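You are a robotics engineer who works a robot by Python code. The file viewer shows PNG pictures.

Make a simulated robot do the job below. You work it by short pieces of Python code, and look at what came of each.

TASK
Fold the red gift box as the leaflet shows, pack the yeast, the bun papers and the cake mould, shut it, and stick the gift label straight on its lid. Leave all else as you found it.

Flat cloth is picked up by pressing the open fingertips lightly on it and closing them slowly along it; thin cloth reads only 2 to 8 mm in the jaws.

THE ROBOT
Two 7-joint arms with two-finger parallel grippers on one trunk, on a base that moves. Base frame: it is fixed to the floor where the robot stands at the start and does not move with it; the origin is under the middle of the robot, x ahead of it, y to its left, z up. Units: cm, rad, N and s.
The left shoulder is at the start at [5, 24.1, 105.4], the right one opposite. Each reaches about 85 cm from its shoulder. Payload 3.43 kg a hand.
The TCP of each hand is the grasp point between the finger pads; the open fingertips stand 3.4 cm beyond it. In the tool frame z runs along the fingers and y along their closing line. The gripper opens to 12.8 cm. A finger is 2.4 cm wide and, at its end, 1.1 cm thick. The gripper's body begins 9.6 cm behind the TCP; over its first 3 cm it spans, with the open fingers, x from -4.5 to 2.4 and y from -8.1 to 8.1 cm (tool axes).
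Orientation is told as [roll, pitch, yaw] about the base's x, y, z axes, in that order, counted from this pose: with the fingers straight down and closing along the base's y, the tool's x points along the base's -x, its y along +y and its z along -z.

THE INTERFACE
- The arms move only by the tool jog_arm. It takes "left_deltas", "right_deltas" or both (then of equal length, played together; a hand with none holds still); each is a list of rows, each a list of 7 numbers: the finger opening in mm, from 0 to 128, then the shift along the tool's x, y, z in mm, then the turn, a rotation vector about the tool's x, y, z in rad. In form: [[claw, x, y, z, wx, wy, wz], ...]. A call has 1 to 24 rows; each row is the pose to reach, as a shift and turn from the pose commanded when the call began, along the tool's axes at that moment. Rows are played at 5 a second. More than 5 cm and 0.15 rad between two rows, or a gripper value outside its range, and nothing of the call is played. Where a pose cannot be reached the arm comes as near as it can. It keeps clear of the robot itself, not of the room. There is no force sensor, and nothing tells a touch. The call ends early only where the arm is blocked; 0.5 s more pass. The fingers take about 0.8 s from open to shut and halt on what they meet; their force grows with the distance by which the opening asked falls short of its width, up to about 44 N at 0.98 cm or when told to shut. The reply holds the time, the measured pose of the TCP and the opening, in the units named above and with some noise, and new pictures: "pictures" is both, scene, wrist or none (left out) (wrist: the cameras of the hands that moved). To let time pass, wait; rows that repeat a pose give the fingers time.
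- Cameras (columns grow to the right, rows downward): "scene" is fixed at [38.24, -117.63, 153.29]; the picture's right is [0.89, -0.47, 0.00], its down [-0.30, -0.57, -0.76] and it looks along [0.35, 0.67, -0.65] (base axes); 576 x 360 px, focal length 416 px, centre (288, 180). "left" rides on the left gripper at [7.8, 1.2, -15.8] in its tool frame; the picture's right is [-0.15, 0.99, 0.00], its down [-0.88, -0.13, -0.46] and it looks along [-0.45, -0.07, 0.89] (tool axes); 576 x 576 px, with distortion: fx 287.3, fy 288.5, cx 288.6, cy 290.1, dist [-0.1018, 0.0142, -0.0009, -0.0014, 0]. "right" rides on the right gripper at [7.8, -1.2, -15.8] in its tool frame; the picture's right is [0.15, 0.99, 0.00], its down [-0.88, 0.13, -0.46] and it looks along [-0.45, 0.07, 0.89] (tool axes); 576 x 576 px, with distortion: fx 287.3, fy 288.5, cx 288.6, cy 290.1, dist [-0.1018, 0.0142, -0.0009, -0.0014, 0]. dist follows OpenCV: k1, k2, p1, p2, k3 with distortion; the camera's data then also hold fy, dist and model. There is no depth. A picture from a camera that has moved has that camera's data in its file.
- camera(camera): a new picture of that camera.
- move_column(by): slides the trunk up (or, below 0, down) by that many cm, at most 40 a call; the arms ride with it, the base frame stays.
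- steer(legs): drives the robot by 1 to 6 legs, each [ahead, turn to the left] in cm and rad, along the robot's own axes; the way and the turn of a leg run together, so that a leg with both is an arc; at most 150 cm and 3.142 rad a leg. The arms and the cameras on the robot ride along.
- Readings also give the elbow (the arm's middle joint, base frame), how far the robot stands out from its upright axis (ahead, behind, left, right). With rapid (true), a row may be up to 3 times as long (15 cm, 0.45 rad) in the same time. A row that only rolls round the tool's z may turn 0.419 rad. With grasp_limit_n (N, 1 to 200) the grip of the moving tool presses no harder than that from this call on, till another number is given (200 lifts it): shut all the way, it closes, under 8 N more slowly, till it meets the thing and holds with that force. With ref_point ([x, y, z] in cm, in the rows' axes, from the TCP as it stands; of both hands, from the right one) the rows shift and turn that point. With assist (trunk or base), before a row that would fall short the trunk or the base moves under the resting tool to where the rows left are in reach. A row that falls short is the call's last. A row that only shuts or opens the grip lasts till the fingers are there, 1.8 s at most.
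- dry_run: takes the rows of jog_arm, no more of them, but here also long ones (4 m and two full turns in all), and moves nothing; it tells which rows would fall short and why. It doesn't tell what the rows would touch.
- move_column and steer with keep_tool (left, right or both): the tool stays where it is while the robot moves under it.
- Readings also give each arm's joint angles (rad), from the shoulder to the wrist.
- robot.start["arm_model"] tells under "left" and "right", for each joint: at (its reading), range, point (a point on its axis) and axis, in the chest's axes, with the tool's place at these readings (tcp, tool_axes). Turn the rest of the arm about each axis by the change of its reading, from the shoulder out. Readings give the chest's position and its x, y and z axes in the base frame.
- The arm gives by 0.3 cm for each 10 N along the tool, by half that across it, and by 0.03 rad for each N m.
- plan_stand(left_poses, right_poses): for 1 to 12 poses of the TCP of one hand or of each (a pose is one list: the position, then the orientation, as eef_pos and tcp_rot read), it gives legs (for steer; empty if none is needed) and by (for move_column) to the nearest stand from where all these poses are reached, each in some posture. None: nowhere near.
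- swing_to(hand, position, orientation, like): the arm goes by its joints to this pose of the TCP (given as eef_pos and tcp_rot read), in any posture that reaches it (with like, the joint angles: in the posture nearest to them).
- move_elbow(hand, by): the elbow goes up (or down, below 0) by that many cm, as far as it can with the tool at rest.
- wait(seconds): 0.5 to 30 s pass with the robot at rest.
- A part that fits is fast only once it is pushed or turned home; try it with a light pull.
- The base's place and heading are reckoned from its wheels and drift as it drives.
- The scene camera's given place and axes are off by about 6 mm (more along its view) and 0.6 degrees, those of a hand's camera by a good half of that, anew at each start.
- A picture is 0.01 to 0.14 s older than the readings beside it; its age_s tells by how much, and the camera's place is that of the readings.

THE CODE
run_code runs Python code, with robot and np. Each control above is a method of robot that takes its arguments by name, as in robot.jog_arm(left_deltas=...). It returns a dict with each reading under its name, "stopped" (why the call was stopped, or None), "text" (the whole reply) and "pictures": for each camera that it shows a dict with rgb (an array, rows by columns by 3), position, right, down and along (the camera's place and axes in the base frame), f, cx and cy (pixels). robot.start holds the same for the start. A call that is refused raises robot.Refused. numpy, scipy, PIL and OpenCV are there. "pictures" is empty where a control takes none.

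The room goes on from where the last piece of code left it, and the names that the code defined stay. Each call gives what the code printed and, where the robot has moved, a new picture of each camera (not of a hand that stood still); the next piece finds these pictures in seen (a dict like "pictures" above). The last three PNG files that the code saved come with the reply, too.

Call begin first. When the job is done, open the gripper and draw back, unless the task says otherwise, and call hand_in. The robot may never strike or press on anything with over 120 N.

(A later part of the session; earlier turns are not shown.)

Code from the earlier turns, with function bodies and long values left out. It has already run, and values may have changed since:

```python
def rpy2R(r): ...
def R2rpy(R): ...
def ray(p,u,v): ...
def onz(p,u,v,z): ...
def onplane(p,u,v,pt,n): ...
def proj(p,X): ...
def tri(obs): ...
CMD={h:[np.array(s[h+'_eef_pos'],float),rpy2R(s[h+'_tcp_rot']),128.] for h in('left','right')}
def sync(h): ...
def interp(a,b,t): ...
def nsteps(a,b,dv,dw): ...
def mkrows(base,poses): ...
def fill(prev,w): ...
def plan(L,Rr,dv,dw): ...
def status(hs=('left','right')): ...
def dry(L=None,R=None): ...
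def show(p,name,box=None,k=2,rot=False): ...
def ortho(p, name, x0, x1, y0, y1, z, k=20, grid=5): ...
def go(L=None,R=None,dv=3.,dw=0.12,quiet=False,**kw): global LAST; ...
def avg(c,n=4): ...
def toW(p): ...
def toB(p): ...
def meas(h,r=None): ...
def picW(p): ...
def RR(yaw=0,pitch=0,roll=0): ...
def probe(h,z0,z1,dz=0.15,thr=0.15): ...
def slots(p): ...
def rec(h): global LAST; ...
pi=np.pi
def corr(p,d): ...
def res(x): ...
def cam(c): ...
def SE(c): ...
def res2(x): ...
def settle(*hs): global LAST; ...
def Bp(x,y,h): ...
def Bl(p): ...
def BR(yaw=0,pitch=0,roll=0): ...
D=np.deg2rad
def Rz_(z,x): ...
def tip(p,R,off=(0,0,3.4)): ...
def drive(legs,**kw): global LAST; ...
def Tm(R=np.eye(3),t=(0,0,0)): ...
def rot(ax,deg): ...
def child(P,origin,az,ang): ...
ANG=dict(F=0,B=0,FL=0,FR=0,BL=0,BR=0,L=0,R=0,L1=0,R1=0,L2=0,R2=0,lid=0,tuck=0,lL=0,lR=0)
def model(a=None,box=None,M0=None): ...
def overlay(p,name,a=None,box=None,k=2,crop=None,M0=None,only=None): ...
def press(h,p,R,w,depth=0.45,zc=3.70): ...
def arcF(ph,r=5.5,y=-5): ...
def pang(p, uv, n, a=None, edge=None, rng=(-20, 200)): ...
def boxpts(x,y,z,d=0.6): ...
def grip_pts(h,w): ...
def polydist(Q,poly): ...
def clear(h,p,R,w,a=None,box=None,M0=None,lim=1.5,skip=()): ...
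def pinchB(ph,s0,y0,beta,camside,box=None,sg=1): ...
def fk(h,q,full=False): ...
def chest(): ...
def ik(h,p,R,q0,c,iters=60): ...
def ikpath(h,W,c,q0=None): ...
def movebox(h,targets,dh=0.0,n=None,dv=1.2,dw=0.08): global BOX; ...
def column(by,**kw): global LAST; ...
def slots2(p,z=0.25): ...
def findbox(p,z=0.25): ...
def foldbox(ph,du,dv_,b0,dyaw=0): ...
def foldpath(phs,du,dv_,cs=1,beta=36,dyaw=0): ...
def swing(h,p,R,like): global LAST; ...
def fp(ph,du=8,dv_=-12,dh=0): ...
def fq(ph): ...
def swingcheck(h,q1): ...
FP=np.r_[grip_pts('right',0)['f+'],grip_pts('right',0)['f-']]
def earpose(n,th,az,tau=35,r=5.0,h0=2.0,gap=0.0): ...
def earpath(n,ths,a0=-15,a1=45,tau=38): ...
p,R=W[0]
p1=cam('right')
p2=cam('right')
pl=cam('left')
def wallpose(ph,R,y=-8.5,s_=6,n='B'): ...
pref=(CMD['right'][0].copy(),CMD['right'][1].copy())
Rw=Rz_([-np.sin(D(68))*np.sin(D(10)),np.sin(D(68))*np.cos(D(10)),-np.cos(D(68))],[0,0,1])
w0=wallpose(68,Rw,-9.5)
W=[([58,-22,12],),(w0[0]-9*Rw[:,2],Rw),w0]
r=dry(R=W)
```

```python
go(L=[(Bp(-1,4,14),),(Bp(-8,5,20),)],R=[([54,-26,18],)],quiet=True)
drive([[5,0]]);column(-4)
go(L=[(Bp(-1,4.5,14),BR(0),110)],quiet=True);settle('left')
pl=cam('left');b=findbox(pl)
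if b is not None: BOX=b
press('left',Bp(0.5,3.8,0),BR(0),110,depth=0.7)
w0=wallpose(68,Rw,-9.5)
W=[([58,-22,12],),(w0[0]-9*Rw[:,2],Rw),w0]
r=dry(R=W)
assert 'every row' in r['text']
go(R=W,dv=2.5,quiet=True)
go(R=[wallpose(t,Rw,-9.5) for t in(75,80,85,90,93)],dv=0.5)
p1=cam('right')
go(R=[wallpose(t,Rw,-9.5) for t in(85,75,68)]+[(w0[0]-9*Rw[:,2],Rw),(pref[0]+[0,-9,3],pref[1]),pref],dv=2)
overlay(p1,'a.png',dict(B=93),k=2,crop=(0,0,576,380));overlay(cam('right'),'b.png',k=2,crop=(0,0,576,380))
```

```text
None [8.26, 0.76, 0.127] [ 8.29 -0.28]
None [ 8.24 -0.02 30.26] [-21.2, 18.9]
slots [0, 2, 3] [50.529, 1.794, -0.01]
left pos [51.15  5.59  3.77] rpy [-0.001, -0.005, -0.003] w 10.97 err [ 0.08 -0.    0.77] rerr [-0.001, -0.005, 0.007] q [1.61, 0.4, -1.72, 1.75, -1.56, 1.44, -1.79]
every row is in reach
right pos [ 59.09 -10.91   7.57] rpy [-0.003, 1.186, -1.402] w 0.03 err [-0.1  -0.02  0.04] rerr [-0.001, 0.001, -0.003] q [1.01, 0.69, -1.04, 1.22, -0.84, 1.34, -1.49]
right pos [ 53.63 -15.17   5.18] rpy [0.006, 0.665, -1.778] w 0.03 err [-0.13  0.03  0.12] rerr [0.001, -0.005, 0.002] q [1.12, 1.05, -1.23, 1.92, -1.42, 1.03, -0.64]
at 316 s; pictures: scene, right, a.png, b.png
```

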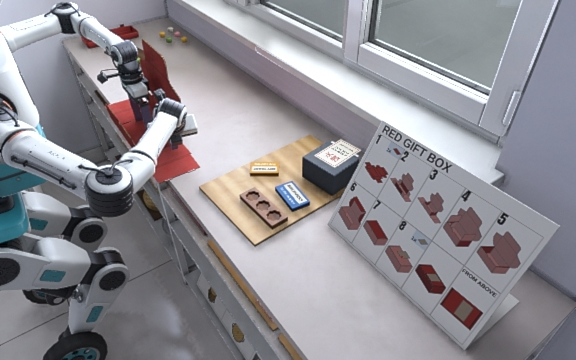

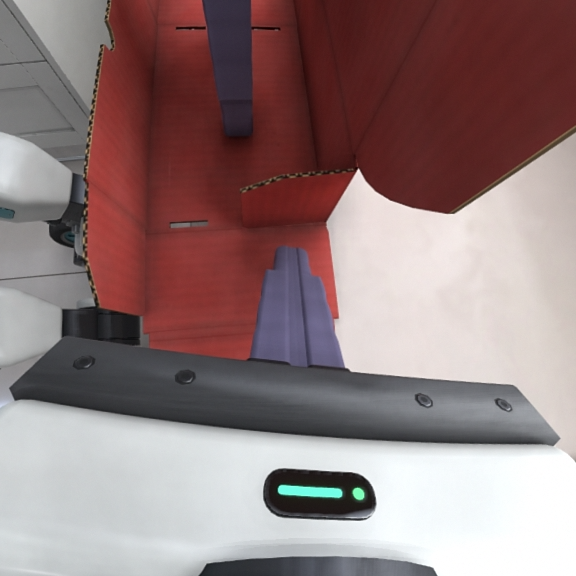

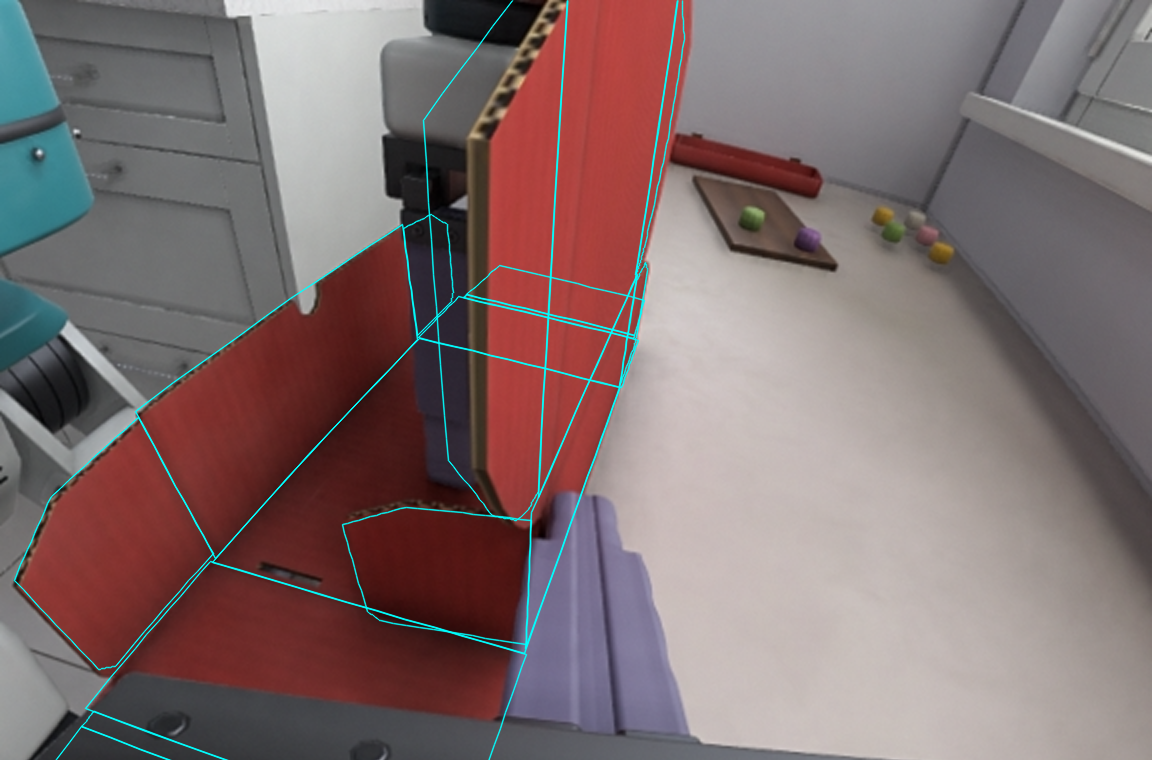

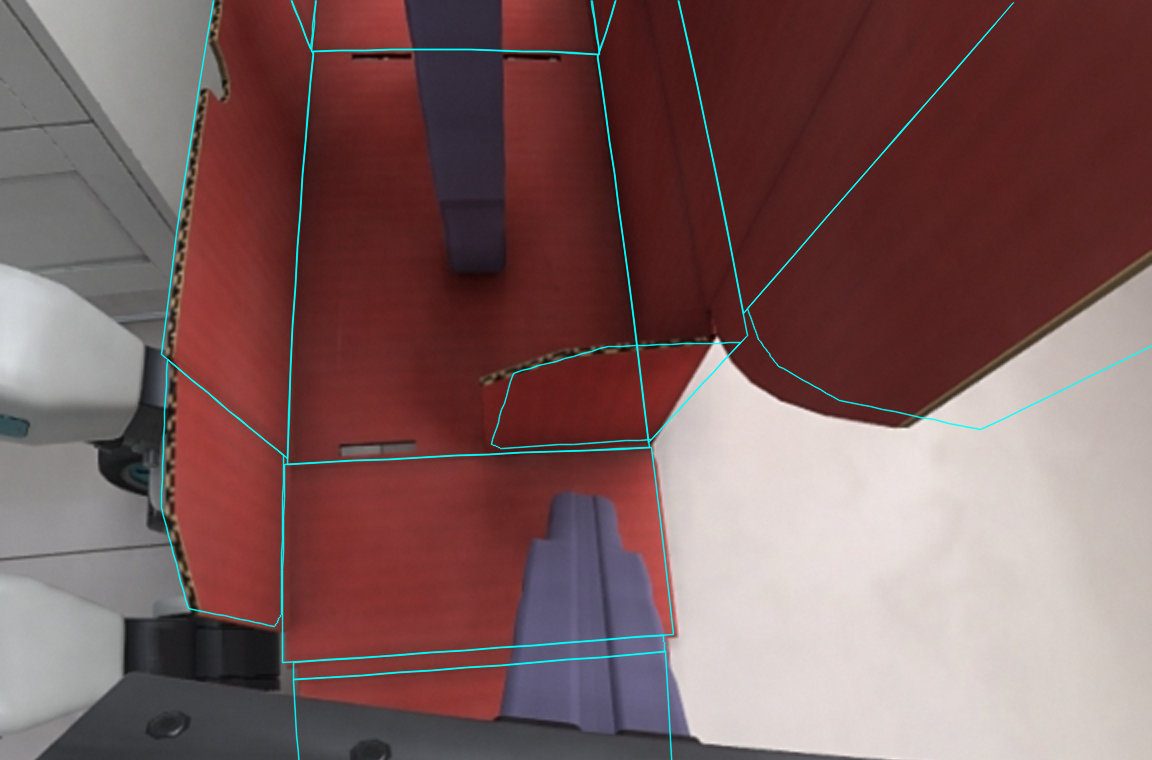

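```python
ANG['B']=88
Rw2=Rz_([np.sin(D(48))*np.sin(D(20)),np.sin(D(48))*np.cos(D(20)),-np.cos(D(48))],[0,0,1])
def wf(ph): return wallpose(ph,Rw2,-6.5,5.3,'F')
for ph in(70,90,115,138): print(ph,clear('right',*wf(ph),0,dict(F=max(ph,85)),lim=2.5))
W=[(pref[0]+[0,-7,6],),(wf(68)[0]-11*Rw2[:,2],Rw2),wf(68)]
r=dry(R=W+[wf(90),wf(138)])
assert 'every row' in r['text']
go(R=W,dv=2.5,quiet=True)
go(R=[wf(t) for t in(80,90,100,110,120,130,138)],dv=0.8)
p1=cam('right')
go(R=[wf(t) for t in(125,110,95,80,68)],dv=1.2)
p2=cam('right');pl=cam('left');b=findbox(pl)
overlay(p1,'a.png',dict(F=138),k=2,crop=(0,0,576,380));overlay(p2,'b.png',dict(F=90),k=2,crop=(0,0,576,380))
```

```text
70 {'f+:F': 2.0}
90 {'f+:F': 0.0, 'f+:FR': 1.0, 'f-:F': 1.0}
115 {'f+:F': 0.0, 'f+:FR': 1.4, 'f-:F': 0.9}
138 {'f+:F': 0.0, 'f+:FR': 1.9, 'f-:F': 0.7}
right hand would fall short: row 2, 3, 4 (row 2: joint 4 at its end (1 is at the shoulder); short by 4.6 cm and 0.052 rad; another posture of the arm reaches the last pose; with assist the robot looks for a place from which the rows are in reach)
Traceback (most recent call last):
  File "code63", line 8, in <module>
    assert 'every row' in r['text']
           ^^^^^^^^^^^^^^^^^^^^^^^^
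AssertionError
at 316 s; pictures: scene
```

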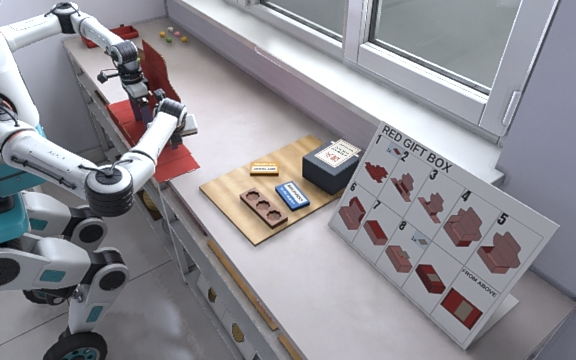

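```python
Rw2=Rz_([np.sin(D(30))*np.sin(D(5)),np.sin(D(30))*np.cos(D(5)),-np.cos(D(30))],[0,0,1])
for ph in(70,90,115,138): print(ph,clear('right',*wf(ph),0,dict(F=max(ph,85)),lim=2.5))
W=[(pref[0]+[-2,-5,9],),(wf(68)[0]+[0,-3,6],Rw2),wf(68)]
r=dry(R=W+[wf(90),wf(138)])
assert 'every row' in r['text']
go(R=W,dv=2.5,quiet=True)
go(R=[wf(t) for t in(80,90,100,110,120,130,138)],dv=0.8)
p1=cam('right')
go(R=[wf(t) for t in(125,110,95,80,68)],dv=1.2)
p2=cam('right');pl=cam('left');b=findbox(pl)
overlay(p1,'a.png',dict(F=138),k=2,crop=(0,0,576,380));overlay(p2,'b.png',dict(F=90),k=2,crop=(0,0,576,380))
```

```text
70 {}
90 {'f+:F': 0.1, 'f+:FR': 1.6, 'f-:F': 1.6}
115 {'f+:F': 0.0, 'f+:FR': 2.0, 'f-:F': 1.0}
138 {'f+:F': 0.0, 'f+:FR': 2.5, 'f-:F': 0.7}
right hand would fall short: row 2, 3 (row 2: joint 4 at its end (1 is at the shoulder); short by 1.4 cm and 0.017 rad; another posture of the arm reaches the last pose; with assist the robot looks for a place from which the rows are in reach)
Traceback (most recent call last):
  File "code64", line 6, in <module>
    assert 'every row' in r['text']
           ^^^^^^^^^^^^^^^^^^^^^^^^
AssertionError
at 316 s; pictures: scene
```

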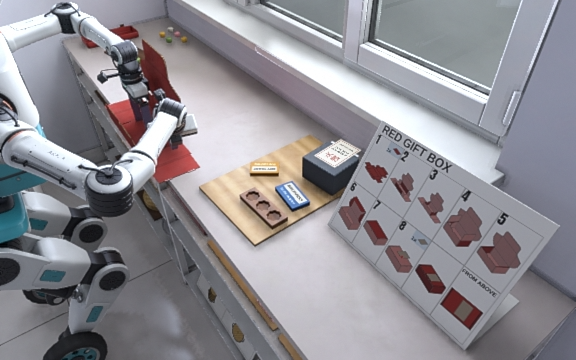

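```python
go(L=[(Bp(0,3.8,7),)],R=[(pref[0]+[-2,-5,9],)],quiet=True)
drive([[-3,0]],keep_tool='both');status()
pl=cam('left');b=findbox(pl)
if b is not None: BOX=b
press('left',Bp(0.7,3.8,0),BR(0),110,depth=0.7)
W=[(wf(68)[0]+[0,-3,6],Rw2),wf(68)]
r=dry(R=W+[wf(90),wf(138)])
assert 'every row' in r['text']
go(R=W,dv=2.5,quiet=True)
go(R=[wf(t) for t in(80,90,100,110,120,130,138)],dv=0.8)
p1=cam('right')
go(R=[wf(t) for t in(125,110,95,80,68)],dv=1.2)
p2=cam('right');pl=cam('left');b=findbox(pl)
overlay(p1,'a.png',dict(F=138),k=2,crop=(0,0,576,380));overlay(p2,'b.png',dict(F=90),k=2,crop=(0,0,576,380))
```

```text
None [5.28, 0.42, 0.125] [ 5.29 -0.24]
left pos [50.56  5.84  6.97] rpy [0.0, 0.003, -0.004] w 10.97 err [0. 0. 0.] rerr [0.0, 0.0, 0.0] q [1.67, 0.39, -1.69, 1.66, -1.48, 1.48, -1.88]
right pos [ 52.11 -20.22  13.89] rpy [0.001, 0.667, -1.779] w 0.03 err [0. 0. 0.] rerr [0.0, 0.0, 0.0] q [1.27, 1.13, -1.13, 1.84, -1.23, 1.25, -0.71]
slots [0, 2] [50.462, 1.774, -0.014]
left pos [51.13  5.62  3.84] rpy [0.001, -0.007, -0.015] w 10.96 err [-0.08  0.06  0.84] rerr [0.001, -0.007, -0.001] q [1.61, 0.37, -1.72, 1.63, -1.54, 1.43, -1.89]
every row is in reach
right pos [45.9  -6.33  8.04] rpy [-0.003, 0.522, -1.658] w 0.03 err [-0.16  0.03  0.4 ] rerr [-0.001, 0.003, 0.002] q [1.28, 0.8, -1.29, 2.04, -1.57, 1.22, -0.3]
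right pos [35.65 -6.31  6.19] rpy [0.005, 0.522, -1.658] w 0.03 err [ 0.03 -0.1   0.3 ] rerr [-0.002, -0.004, -0.002] q [1.19, 0.9, -1.33, 2.42, -1.77, 1.18, -0.01]
slots [0, 2] [50.572, 1.816, 0.004]
at 333 s; pictures: scene, right, a.png, b.png
```

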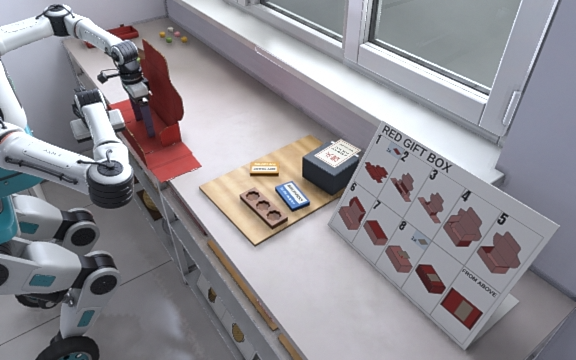

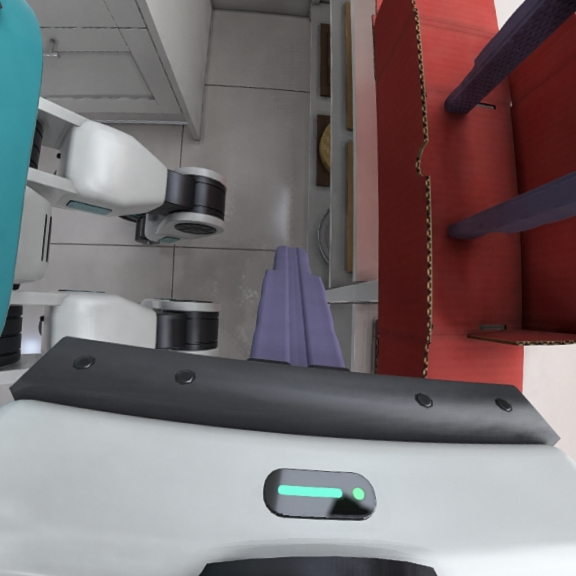

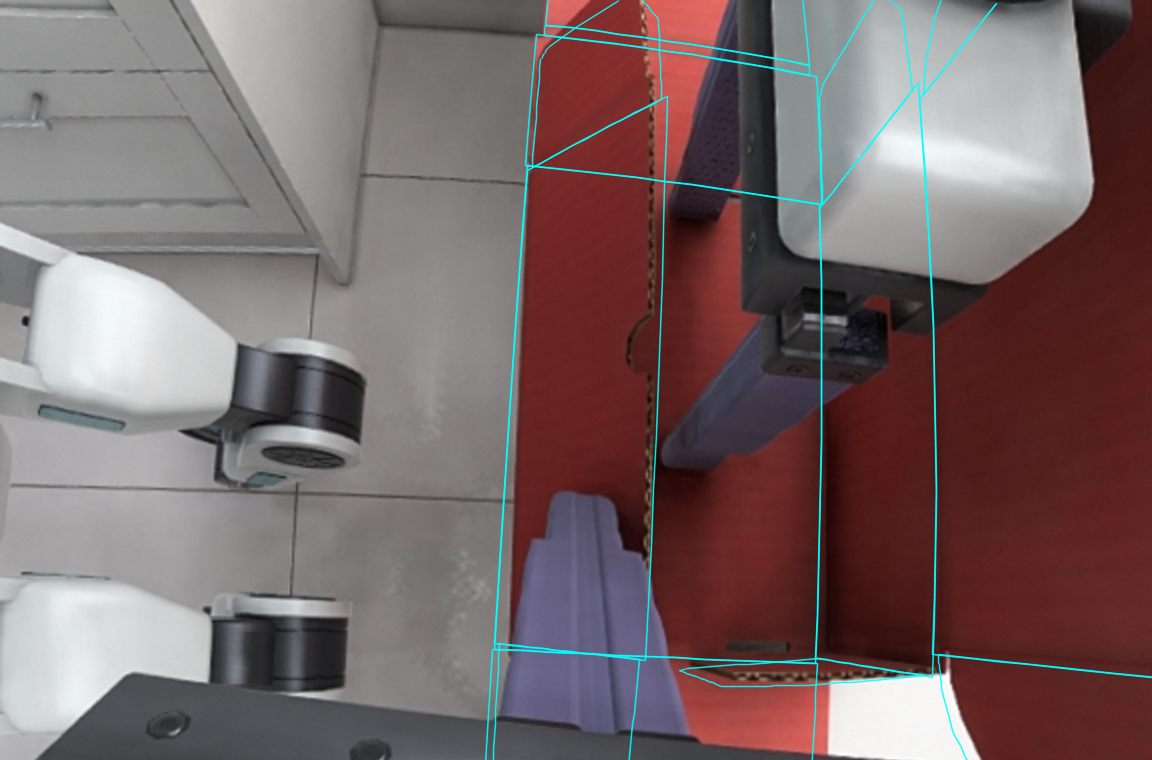

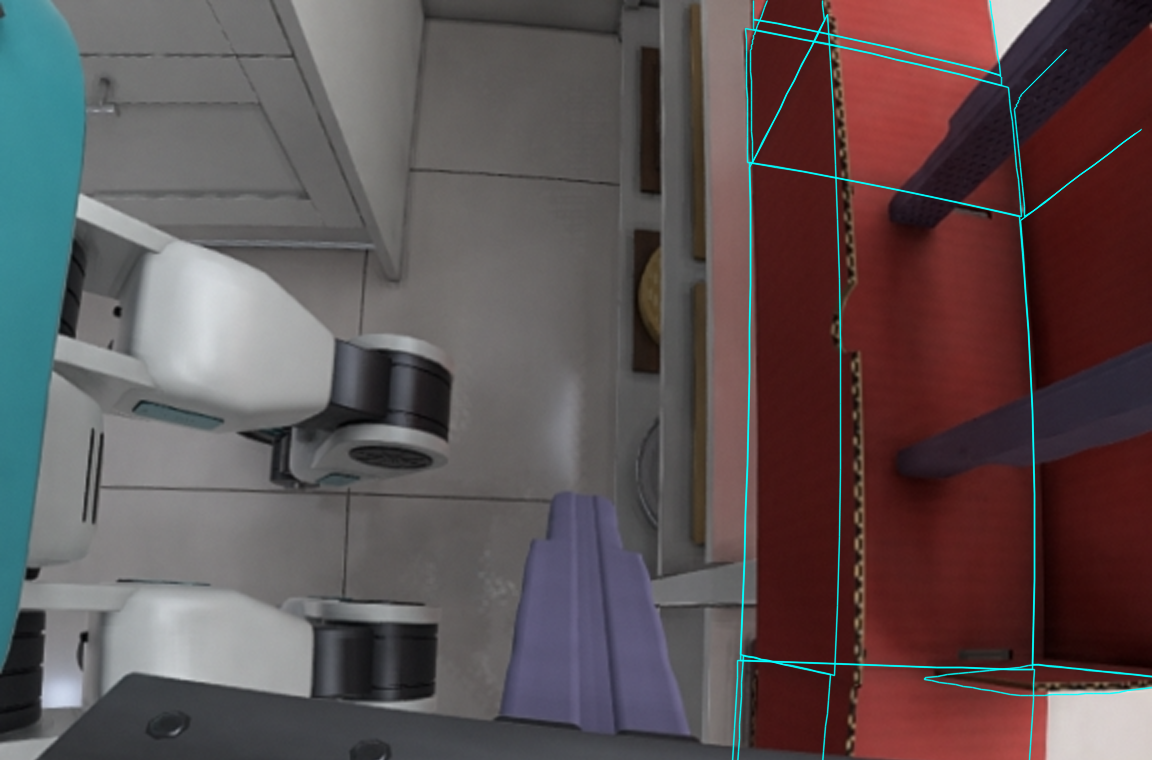

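```python
BOX=np.array([50.6,1.78,0.004]);ANG['F']=91
def earpath(n,ths,a0=-15,a1=45,tau=38,h0=1.6):
    return [earpose(n,t,a0+(a1-a0)*np.clip(t/135,0,1),tau,h0=h0) for t in ths]
a=('FR',);kw=dict(a0=-5,a1=0,tau=32)
W=earpath('FR',[-15]+list(range(0,136,9))+[138],**kw)
for t,w in zip([0,90,138],earpath('FR',[0,90,138],**kw)): print(t,clear('right',*w,0,dict(FR=t),lim=1.5))
r=dry(R=W[::3]);assert 'every row' in r['text']
go(R=[W[0]],dv=2,quiet=True)
go(R=W[1:],dv=1.0,dw=0.1)
p1=cam('right')
go(R=earpath('FR',[120,105,90,75,60],**kw),dv=1.2)
go(R=[(Bp(-2,-21,10),)],quiet=True)
p2=cam('right');pl=cam('left');b=findbox(pl)
overlay(p1,'a.png',dict(FR=138),k=2,crop=(0,0,576,380));overlay(p2,'b.png',dict(FR=88),k=2,crop=(0,0,576,380))
```

```text
0 {'f+:FR': 0.0, 'f+:R': 1.0}
90 {'f+:table': 1.1, 'f+:FR': 0.0, 'f+:R': 0.7, 'f-:table': 1.1, 'f-:FR': 0.0, 'f-:R': 0.7}
138 {'f+:table': 1.1, 'f+:bot': 0.7, 'f+:FR': 0.8, 'f-:table': 1.1, 'f-:bot': 0.7, 'f-:FR': 0.0}
every row is in reach
right pos [47.94 -8.39  4.86] rpy [0.001, 0.557, -1.571] w 0.03 err [-0.06  0.03  0.26] rerr [-0.002, -0.001, -0.005] q [1.23, 0.83, -1.32, 1.92, -1.5, 1.16, -0.57]
right pos [ 46.91 -14.94   4.88] rpy [0.001, 0.554, -1.613] w 0.03 err [ 0.   -0.06  0.26] rerr [-0.005, -0.001, 0.002] q [1.18, 1.04, -1.28, 1.99, -1.43, 1.16, -0.68]
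slots [0, 2] [50.569, 1.819, 0.003]
at 342 s; pictures: scene, right, a.png, b.png
```

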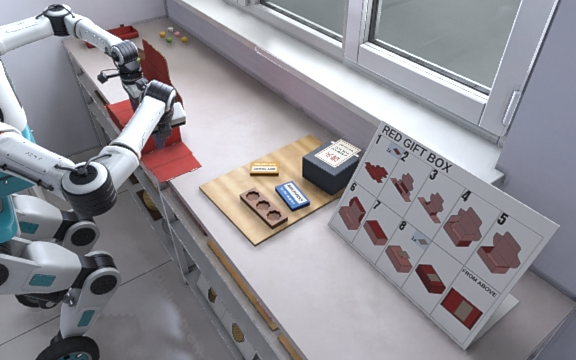

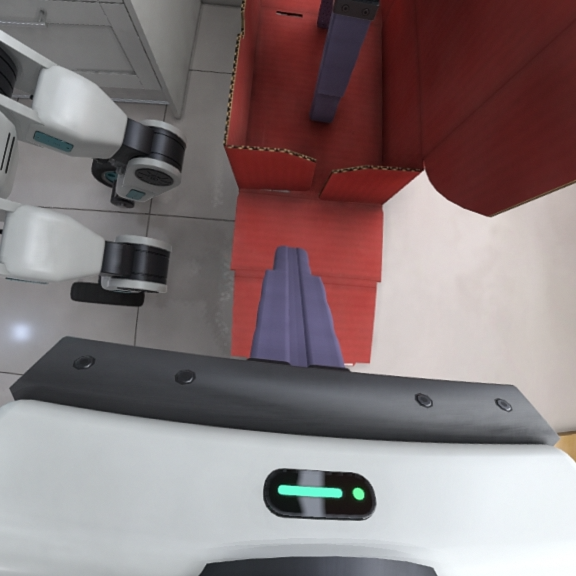

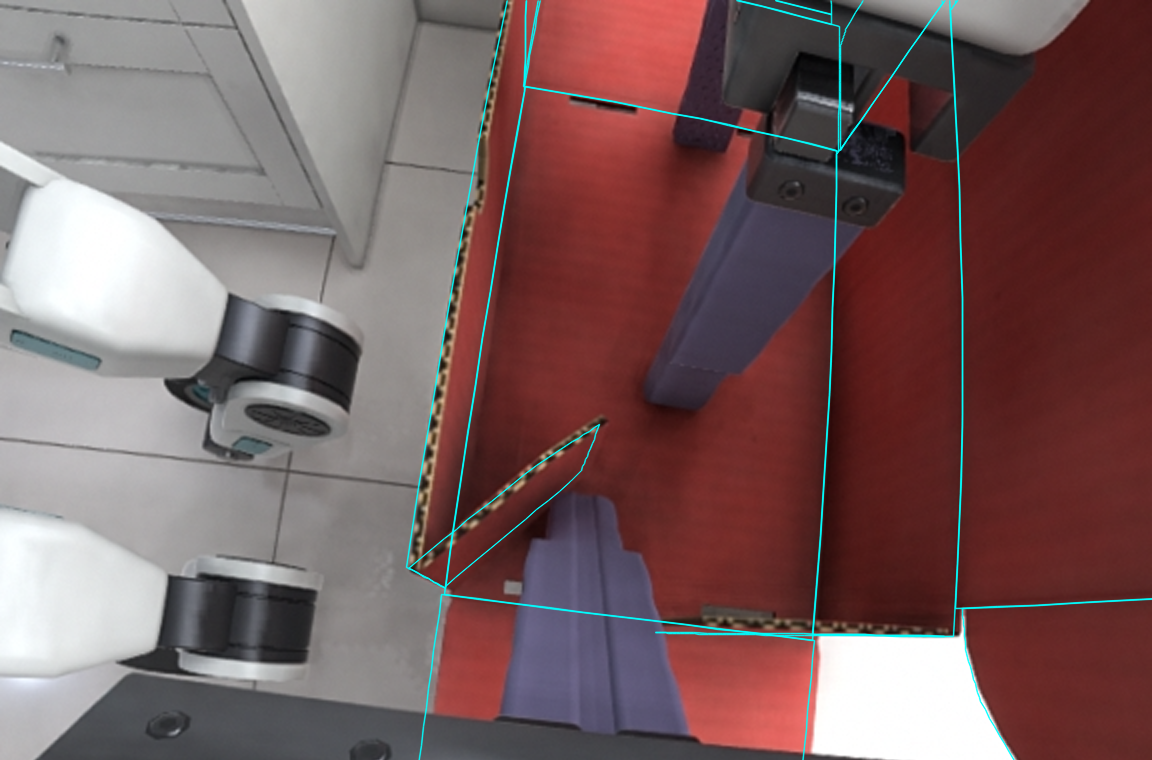

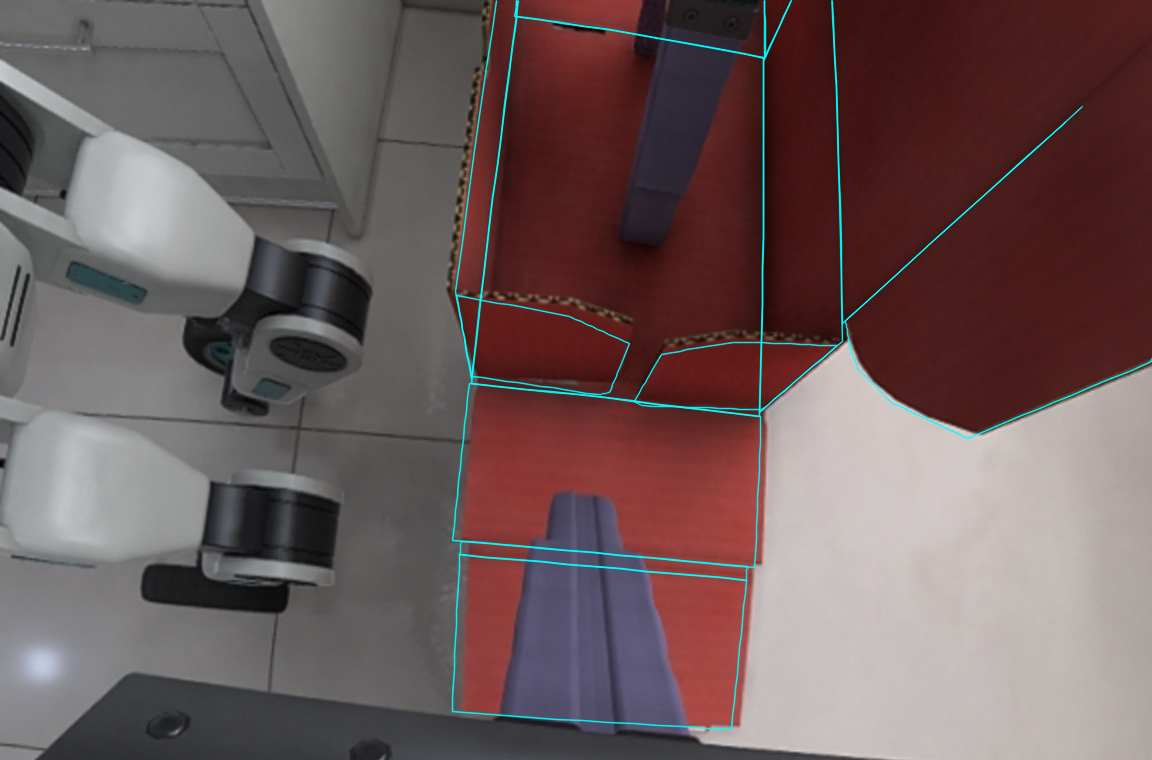

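```python
ANG.update(FR=92,F=88,BR=85)
go(L=[(Bp(0,3.8,13),),(Bp(-3,24,18),BR(pi/2),0)],R=[(Bp(-3,-24,15),),(Bp(-4,-20,15),BR(-0.6),90)],quiet=True)
go(R=[(Bp(-1,-2.8,14),BR(0),90)],quiet=True);settle('right','left')
b=findbox(cam('right'))
if b is not None: BOX=b
print(clear('right',Bp(0.7,-2.8,3.7),BR(0),90,lim=2.5))
press('right',Bp(0.7,-2.8,0),BR(0),90,depth=0.7)
kw=dict(a0=-15,a1=45,tau=35)
W=earpath('BL',[-15]+list(range(0,136,9))+[138],**kw)
for t,w in zip([0,45,90,138],earpath('BL',[0,45,90,138],**kw)): print(t,clear('left',*w,0,dict(BL=t),lim=2))
p,R=W[0];r=dry(L=[(p-9*R[:,2],R)]+W[::3])
```

```text
slots [0, 2] [50.664, 1.788, 0.006]
{'f+:table': 0.3, 'f+:bot': 0.0, 'f-:table': 0.3, 'f-:bot': 0.0, 'f-:FR': 1.6, 'f-:BR': 2.3, 'body:lid': 2.3}
right pos [51.43 -1.19  3.74] rpy [0.001, -0.006, 0.002] w 8.96 err [ 0.05 -0.18  0.74] rerr [0.001, -0.006, -0.004] q [1.44, 0.22, -1.52, 1.51, -1.71, 1.59, -1.87]
0 {'f+:table': 1.1, 'f+:BL': 0.0, 'f+:L': 1.1, 'f-:table': 1.1, 'f-:BL': 1.3}
45 {'f+:table': 1.2, 'f+:BL': 0.0, 'f+:L': 0.8, 'f-:table': 1.2, 'f-:BL': 0.8, 'f-:L': 0.8}
90 {'f+:table': 1.3, 'f+:bot': 1.8, 'f+:BL': 0.0, 'f+:L': 0.9, 'f-:table': 1.3, 'f-:BL': 0.5, 'f-:L': 0.9}
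138 {'f+:table': 1.3, 'f+:bot': 0.9, 'f+:BL': 0.1, 'f-:table': 1.3, 'f-:bot': 0.9, 'f-:BL': 0.0, 'f-:L': 1.9}
every row is in reach
at 353 s; pictures: scene, right, left
```

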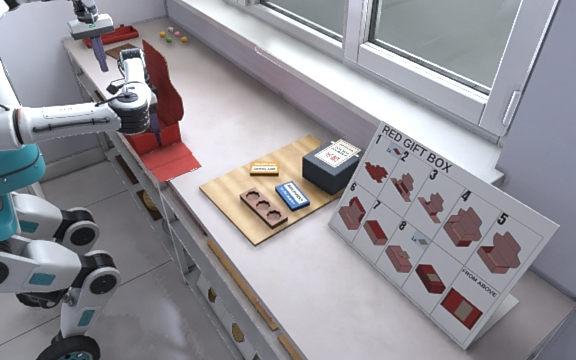

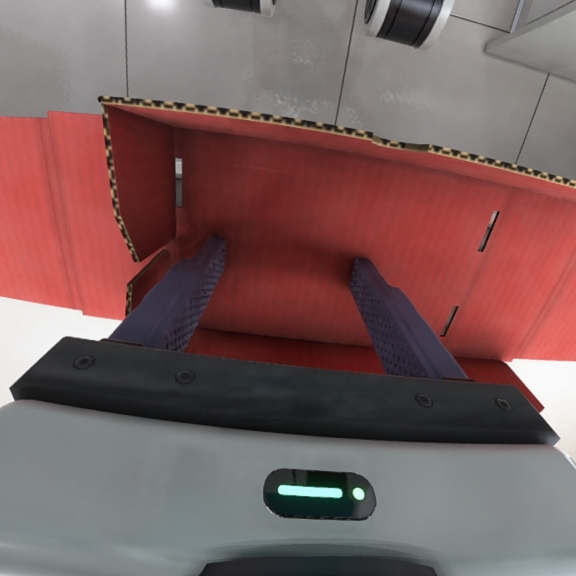

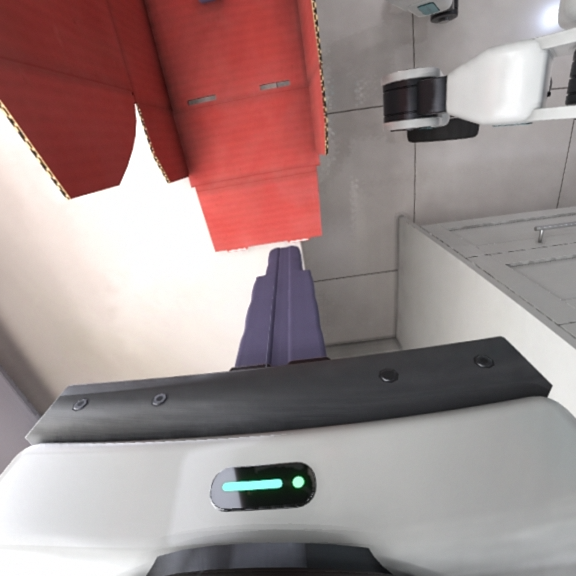

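```python
go(L=[(Bp(0,29,14),R),(p-9*R[:,2],R)],quiet=True);settle('left')
go(L=[W[0]],dv=2,quiet=True)
go(L=W[1:],dv=1.0,dw=0.1)
go(L=earpath('BL',[120,105,90,75,60],**kw),dv=1.2,quiet=True)
kw=dict(a0=-5,a1=0,tau=32)
W=earpath('FL',[-15]+list(range(0,136,9))+[138],**kw)
go(L=[(Bp(2,24,9),),(Bp(-11,24,7),W[0][1]),W[0]],dv=2,quiet=True)
go(L=W[1:],dv=1.0,dw=0.1)
go(L=earpath('FL',[120,105,90,75,60],**kw),dv=1.2,quiet=True)
go(L=[(Bp(-2,21,10),)],quiet=True)
ANG.update(FL=92,BL=90)
p2=cam('left');b=findbox(cam('right'))
overlay(p2,'b.png',k=2,crop=(0,0,576,380))
```

```text
left pos [52.52 11.19  4.91] rpy [0.008, 0.608, 2.367] w 0.0 err [ 0.2  -0.06  0.18] rerr [-0.003, 0.007, 0.0] q [1.6, 0.91, -1.86, 2.11, -2.02, 0.8, 0.6]
left pos [47.91 11.94  5.01] rpy [0.005, 0.559, 1.582] w 0.0 err [ 0.06 -0.01  0.17] rerr [-0.001, 0.004, 0.003] q [1.57, 0.95, -1.77, 1.93, -1.28, 0.93, -0.73]
slots [0, 2, 3] [50.536, 1.811, 0.013]
at 376 s; pictures: scene, left, b.png
```

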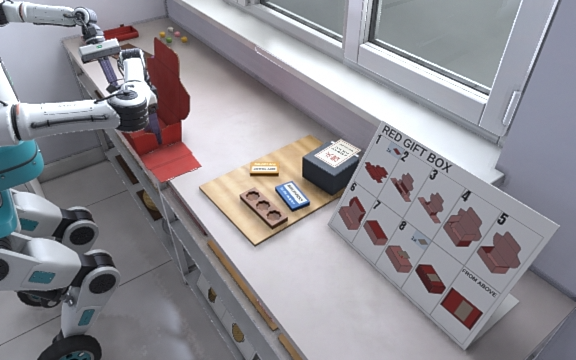

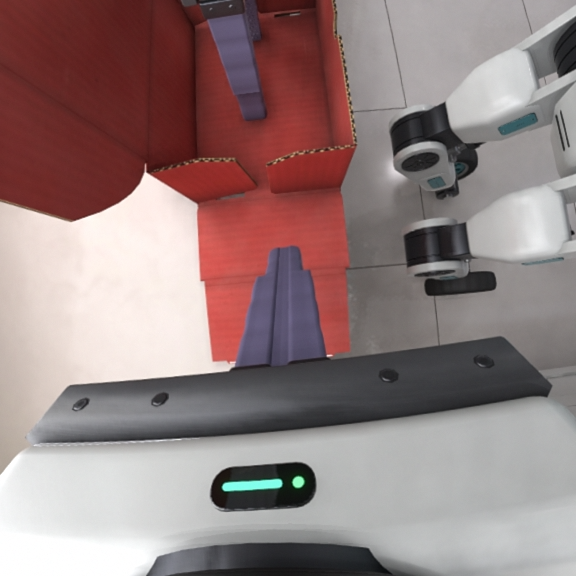

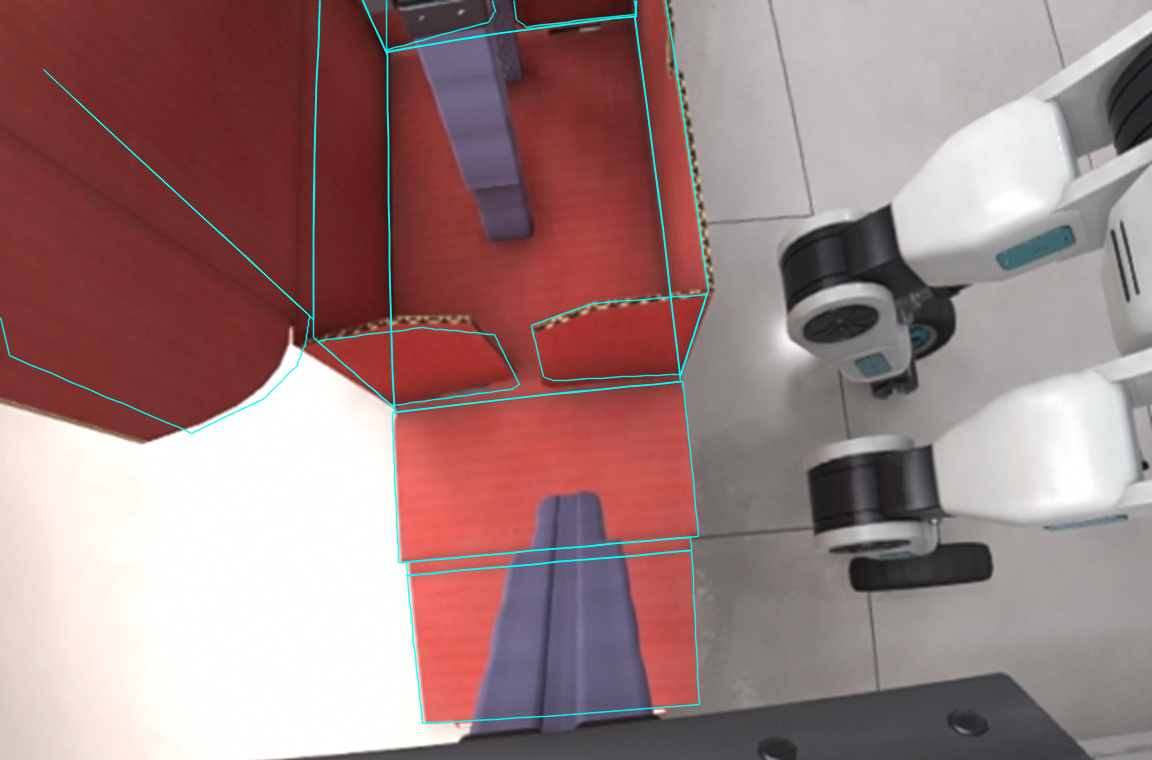

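```python
BOX=np.array([50.56,1.8,0.012]);ANG.update(B=82,F=87,BL=93)
RwL=Rz_([-np.sin(D(68))*np.sin(D(10)),-np.sin(D(68))*np.cos(D(10)),-np.cos(D(68))],[0,0,1])
w0=wallpose(70,RwL,9.5)
W=[(Bp(2,26,11),),(w0[0]-9*RwL[:,2],RwL),w0]
r=dry(L=W);assert 'every row' in r['text']
go(L=W,dv=2.5,quiet=True)
go(L=[wallpose(t,RwL,9.5) for t in(77,82,87,91,94)],dv=0.5)
go(L=[wallpose(t,RwL,9.5) for t in(85,77,70)]+[(w0[0]-9*RwL[:,2],RwL),(Bp(0,26,12),earpose('FL',90,0,32)[1])],dv=2,quiet=True)
ANG['B']=88
overlay(cam('left'),'a.png',k=2,crop=(0,0,576,380))
def sideR(sg,tau):
    Rb=rot('z',np.rad2deg(BOX[2]));return Rb@Rz_([0,-sg*np.sin(D(tau)),-np.cos(D(tau))],[-1,0,0])
def wingpose(sg,phi,psi,tau,x,r=6.0,useA=False,w=0,gapA=0.05,gapB=0.0):
    n='L' if sg>0 else 'R';R=sideR(sg,tau);T=model({n:phi,n+'1':psi/2,n+'2':psi/2})[0]
    F=T[n+'2'];e=F[:3,0];nr=-F[:3,2];xb=rot('z',np.rad2deg(BOX[2]))[:,0]
    G=grip_pts('left',0);PB=G['f-' if sg>0 else 'f+'];PA=G['f+' if sg>0 else 'f-'];dA=sg*R[:,1]
    c=np.array([0,-sg*0.55,3.4]);C=F[:3,3]+r*e+x*xb
    P=(PB-c)@R.T;m=P@e<7.3-r;d=-(P[m]@nr).min()
    p0=C+nr*(d+0.15+gapB)-R@c          # TCP if shut
    if useA:
        Wl=T[n];no=-Wl[:3,2];Q=p0+PA@R.T-Wl[:3,3];m=(Q@Wl[:3,0]<20)
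        w=max(0,10*(0.15+gapA-(Q[m]@no).min())/(dA@no))
    return (p0+dA*w/20,R,w),{n:phi,n+'1':psi/2,n+'2':psi/2}
for a in[(0,0,45,-5.6,5.3),(20,15,45,-5.6,5.3),(45,22,45,-5.6,5.6),(70,28,45,-5.6),(90,32,45,-1),(90,60,40,-1,6,True),(90,90,25,-1,6,True),(90,120,10,-1,6,True),(90,140,0,-1,6,True),(90,160,0,-1,6,True),(90,178,0,-1,6,True)]:
    w,an=wingpose(1,*a);tA=Bl(w[0]+w[1]@[0,w[2]/20,3.4]);print(a[:3],Bl(w[0]).round(1),round(w[2]),'A',tA.round(1),clear('left',*w,an,lim=1.2))
```

```text
left hand would fall short: row 2 (row 2: the arm is stretched; short by 0.6 cm and 0.035 rad; another posture of the arm reaches the last pose; with assist the robot looks for a place from which the rows are in reach)
Traceback (most recent call last):
  File "code69", line 6, in <module>
    r=dry(L=W);assert 'every row' in r['text']
                      ^^^^^^^^^^^^^^^^^^^^^^^^
AssertionError
at 376 s; pictures: scene
```

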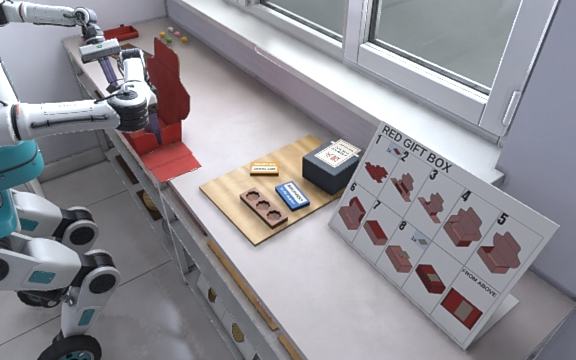

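```python
RwL=Rz_([-np.sin(D(68))*np.sin(D(7)),-np.sin(D(68))*np.cos(D(7)),-np.cos(D(68))],[0,0,1])
w0=wallpose(72,RwL,9.5,5.5);pre=(w0[0]+[0,8.5,2.5],RwL)
for w in(pre,((pre[0]+w0[0])/2,RwL),w0): print(clear('left',*w,0,lim=2))
W=[(Bp(2,27,11),),pre,w0]
r=dry(L=W);assert 'every row' in r['text']
go(L=W,dv=2.5,quiet=True)
go(L=[wallpose(t,RwL,9.5,5.5) for t in(77,82,87,91,94)],dv=0.5)
go(L=[wallpose(t,RwL,9.5,5.5) for t in(85,77,72)]+[pre,(Bp(0,26,12),earpose('FL',90,0,32)[1])],dv=2,quiet=True)
ANG['B']=88
overlay(cam('left'),'a.png',k=2,crop=(0,0,576,380))
def sideR(sg,tau):
    Rb=rot('z',np.rad2deg(BOX[2]));return Rb@Rz_([0,-sg*np.sin(D(tau)),-np.cos(D(tau))],[-1,0,0])
def wingpose(sg,phi,psi,tau,x,r=6.0,useA=False,w=0,gapA=0.05,gapB=0.0):
    n='L' if sg>0 else 'R';R=sideR(sg,tau);T=model({n:phi,n+'1':psi/2,n+'2':psi/2})[0]
    F=T[n+'2'];e=F[:3,0];nr=-F[:3,2];xb=rot('z',np.rad2deg(BOX[2]))[:,0]
    G=grip_pts('left',0);PB=G['f-' if sg>0 else 'f+'];PA=G['f+' if sg>0 else 'f-'];dA=sg*R[:,1]
    c=np.array([0,-sg*0.55,3.4]);C=F[:3,3]+r*e+x*xb
    P=(PB-c)@R.T;m=(P@e<7.3-r)&(P@e>-r);d=-(P[m]@nr).min()
    p0=C+nr*(d+0.15+gapB)-R@c          # TCP if shut
    if useA:
        Wl=T[n];no=-Wl[:3,2];Q=p0+PA@R.T-Wl[:3,3]
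        w=max(0,10*(0.15+gapA-(Q@no).min())/(dA@no))
    return (p0+dA*w/20,R,w),{n:phi,n+'1':psi/2,n+'2':psi/2}
for a in[(0,0,45,-5.6,5.3),(20,15,45,-5.6,5.3),(45,22,45,-5.6,5.6),(70,28,45,-5.6),(90,32,45,-1),(90,60,40,-1,6,True),(90,90,25,-1,6,True),(90,120,10,-1,6,True),(90,140,0,-1,6,True),(90,160,0,-1,6,True),(90,178,0,-1,6,True)]:
    w,an=wingpose(1,*a);tA=Bl(w[0]+w[1]@[0,w[2]/20,3.4]);print(a[:3],Bl(w[0]).round(1),round(w[2]),'A',tA.round(1),clear('left',*w,an,lim=1.2))
```

```text
{}
{}
{'f+:B': 1.6, 'f+:BL': 1.7, 'f+:lL': 1.7}
every row is in reach
left pos [59.13 14.56  7.35] rpy [-0.008, 1.184, 1.444] w 0.0 err [0.04 0.03 0.29] rerr [0.002, -0.003, 0.003] q [1.2, 0.72, -1.45, 1.02, -0.52, 1.31, -1.74]
(0, 0, 45) [-5.6 27.7 -1.5] 0 A [-5.6 25.3 -3.9] {'f+:table': 0.9, 'f-:table': 0.9, 'f-:L2': 0.0, 'body:table': -0.4}
(20, 15, 45) [-5.6 26.8  7.3] 0 A [-5.6 24.4  4.9] {'f+:L2': 1.1, 'f-:L2': 0.0}
(45, 22, 45) [-5.6 22.6 13.1] 0 A [-5.6 20.2 10.7] {'f+:L2': 1.0, 'f-:L2': 0.0}
(70, 28, 45) [-5.6 16.4 16.1] 0 A [-5.6 14.  13.7] {'f+:L2': 0.7, 'f-:L2': 0.0}
(90, 32, 45) [-1.  10.9 15.8] 0 A [-1.   8.5 13.4] {'f+:L2': 0.2, 'f-:L2': 0.0}
(90, 60, 40) [-1.  11.  11.8] 68 A [-1.  11.5  7. ] {'f+:FL': 0.5, 'f+:L': 0.0, 'f+:L1': 0.7, 'f-:L2': 0.0}
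(90, 90, 25) [-1.   9.8 10.2] 68 A [-1.  11.5  5.6] {'f+:FL': 0.5, 'f+:BL': 0.8, 'f+:L': 0.0, 'f+:L1': 1.1, 'f-:L2': 0.0}
(90, 120, 10) [-1.   9.2  8.4] 58 A [-1.  11.5  4.6] {'f+:FL': 0.5, 'f+:BL': 0.8, 'f+:L': 0.0, 'f+:L1': 0.7, 'f-:L2': 0.0}
(90, 140, 0) [-1.   9.2  7.3] 46 A [-1.  11.5  3.9] {'f+:FL': 0.5, 'f+:BL': 0.8, 'f+:L': 0.1, 'f+:L1': 0.2, 'f+:L2': 0.7, 'f-:L2': 0.0}
(90, 160, 0) [-1. 10.  6.] 30 A [-1.  11.5  2.6] {'f+:FL': 0.5, 'f+:BL': 0.8, 'f+:L': 0.0, 'f+:L1': 0.2, 'f+:L2': 0.7, 'f-:L2': 0.0}
(90, 178, 0) [-1.  10.8  5.3] 12 A [-1.  11.5  1.9] {'f+:FL': 0.5, 'f+:BL': 0.8, 'f+:L': 0.1, 'f+:L1': 0.2, 'f+:L2': 0.7, 'f-:FL': 0.4, 'f-:BL': 0.5, 'f-:L': 0.9, 'f-:L1': 0.4, 'f-:L2': 0.0}
at 384 s; pictures: scene, left, a.png
```

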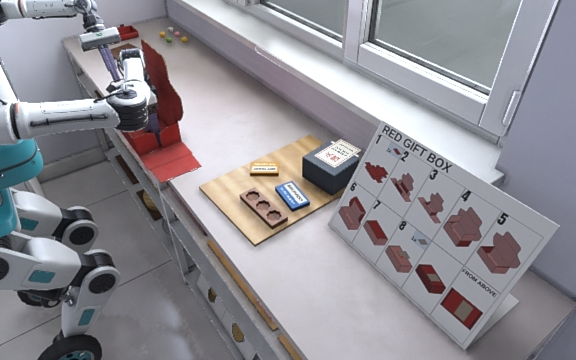

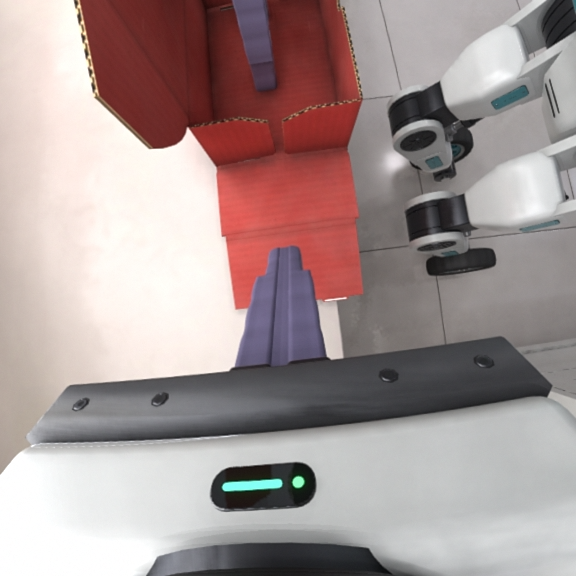

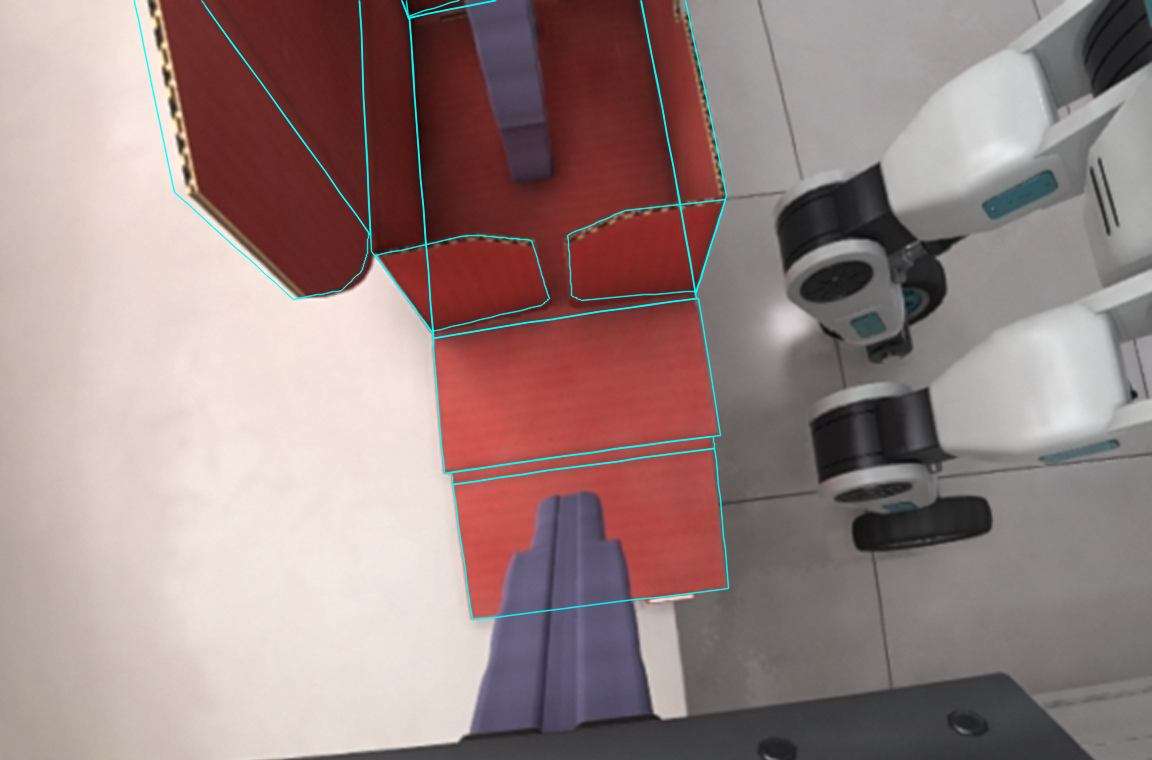

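```python
def holdR(sg,tau=28):   # leans away toward side sg, camera on the inner side
    return rot('z',np.rad2deg(BOX[2]))@Rz_([0,-sg*np.sin(D(tau)),-np.cos(D(tau))],[0,-sg,0])
def holdpose(sg,x,y,h,tau=28):
    R=holdR(sg,tau);return tip(Bp(x,y,h),R,(-1.2,0,3.4)),R
def hold(h,x,y,w=50,depth=0.7,tau=28):
    sg=1 if h=='left' else -1;k=h[0].upper()
    go(**{k:[holdpose(sg,x,y,1.5,tau)+(w,)]},dv=2,quiet=True);settle(h)
    go(**{k:[holdpose(sg,x,y,0.3-depth,tau)]},dv=0.4)
print(clear('right',*holdpose(-1,-1.5,-1,0.3),50,lim=2.5))
go(R=[(Bp(-0.5,-2.8,13),),(Bp(-3,-2,14),BR(-pi/2),50),holdpose(-1,-1.8,-1,6)],quiet=True)
hold('right',-1.6,-1)
for a in[(6,6,42,-5.6,5.6),(12,12,42,-5.6,5.6)]:
    w,an=wingpose(1,*a);print(a[:3],Bl(w[0]).round(1),clear('left',*w,an,lim=1.5))
Rs=sideR(1,42);w0=(Bp(-5.6,30.3,0.2),Rs,0);print(clear('left',*w0,lim=1.5))
W=[(Bp(-5.6,32,9),Rs,0),w0,wingpose(1,6,6,42,-5.6,5.6)[0],wingpose(1,70,28,45,-5.6)[0],wingpose(1,90,32,45,-1)[0],wingpose(1,90,90,25,-1,6,True)[0],wingpose(1,90,140,0,-1,6,True)[0],wingpose(1,90,178,0,-1,6,True)[0]]
r=dry(L=W)
overlay(cam('right'),'a.png',k=2,crop=(0,0,576,380))
```

```text
{'f+:table': 0.3, 'f+:bot': 0.0, 'f-:table': 0.4, 'f-:bot': 0.0, 'f-:F': 1.5, 'body:lid': 0.9, 'body:tuck': 2.5, 'body:lR': 1.2}
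right pos [49.03  0.14  3.9 ] rpy [0.003, 0.489, -1.556] w 5.05 err [ 0.05 -0.11  0.73] rerr [0.0, -0.003, 0.001] q [1.18, 0.52, -1.34, 1.76, -1.7, 1.21, -0.42]
(6, 6, 42) [-5.6 28.1  2.5] {'f+:table': 0.9, 'f+:L2': 1.1, 'f-:table': 0.9, 'f-:L2': 0.0}
(12, 12, 42) [-5.6 27.8  5.1] {'f+:L2': 1.1, 'f-:L2': 0.0}
{'f+:table': 1.0, 'f-:table': 1.0, 'f-:L2': 1.4}
every row is in reach
at 392 s; pictures: scene, right, a.png
```

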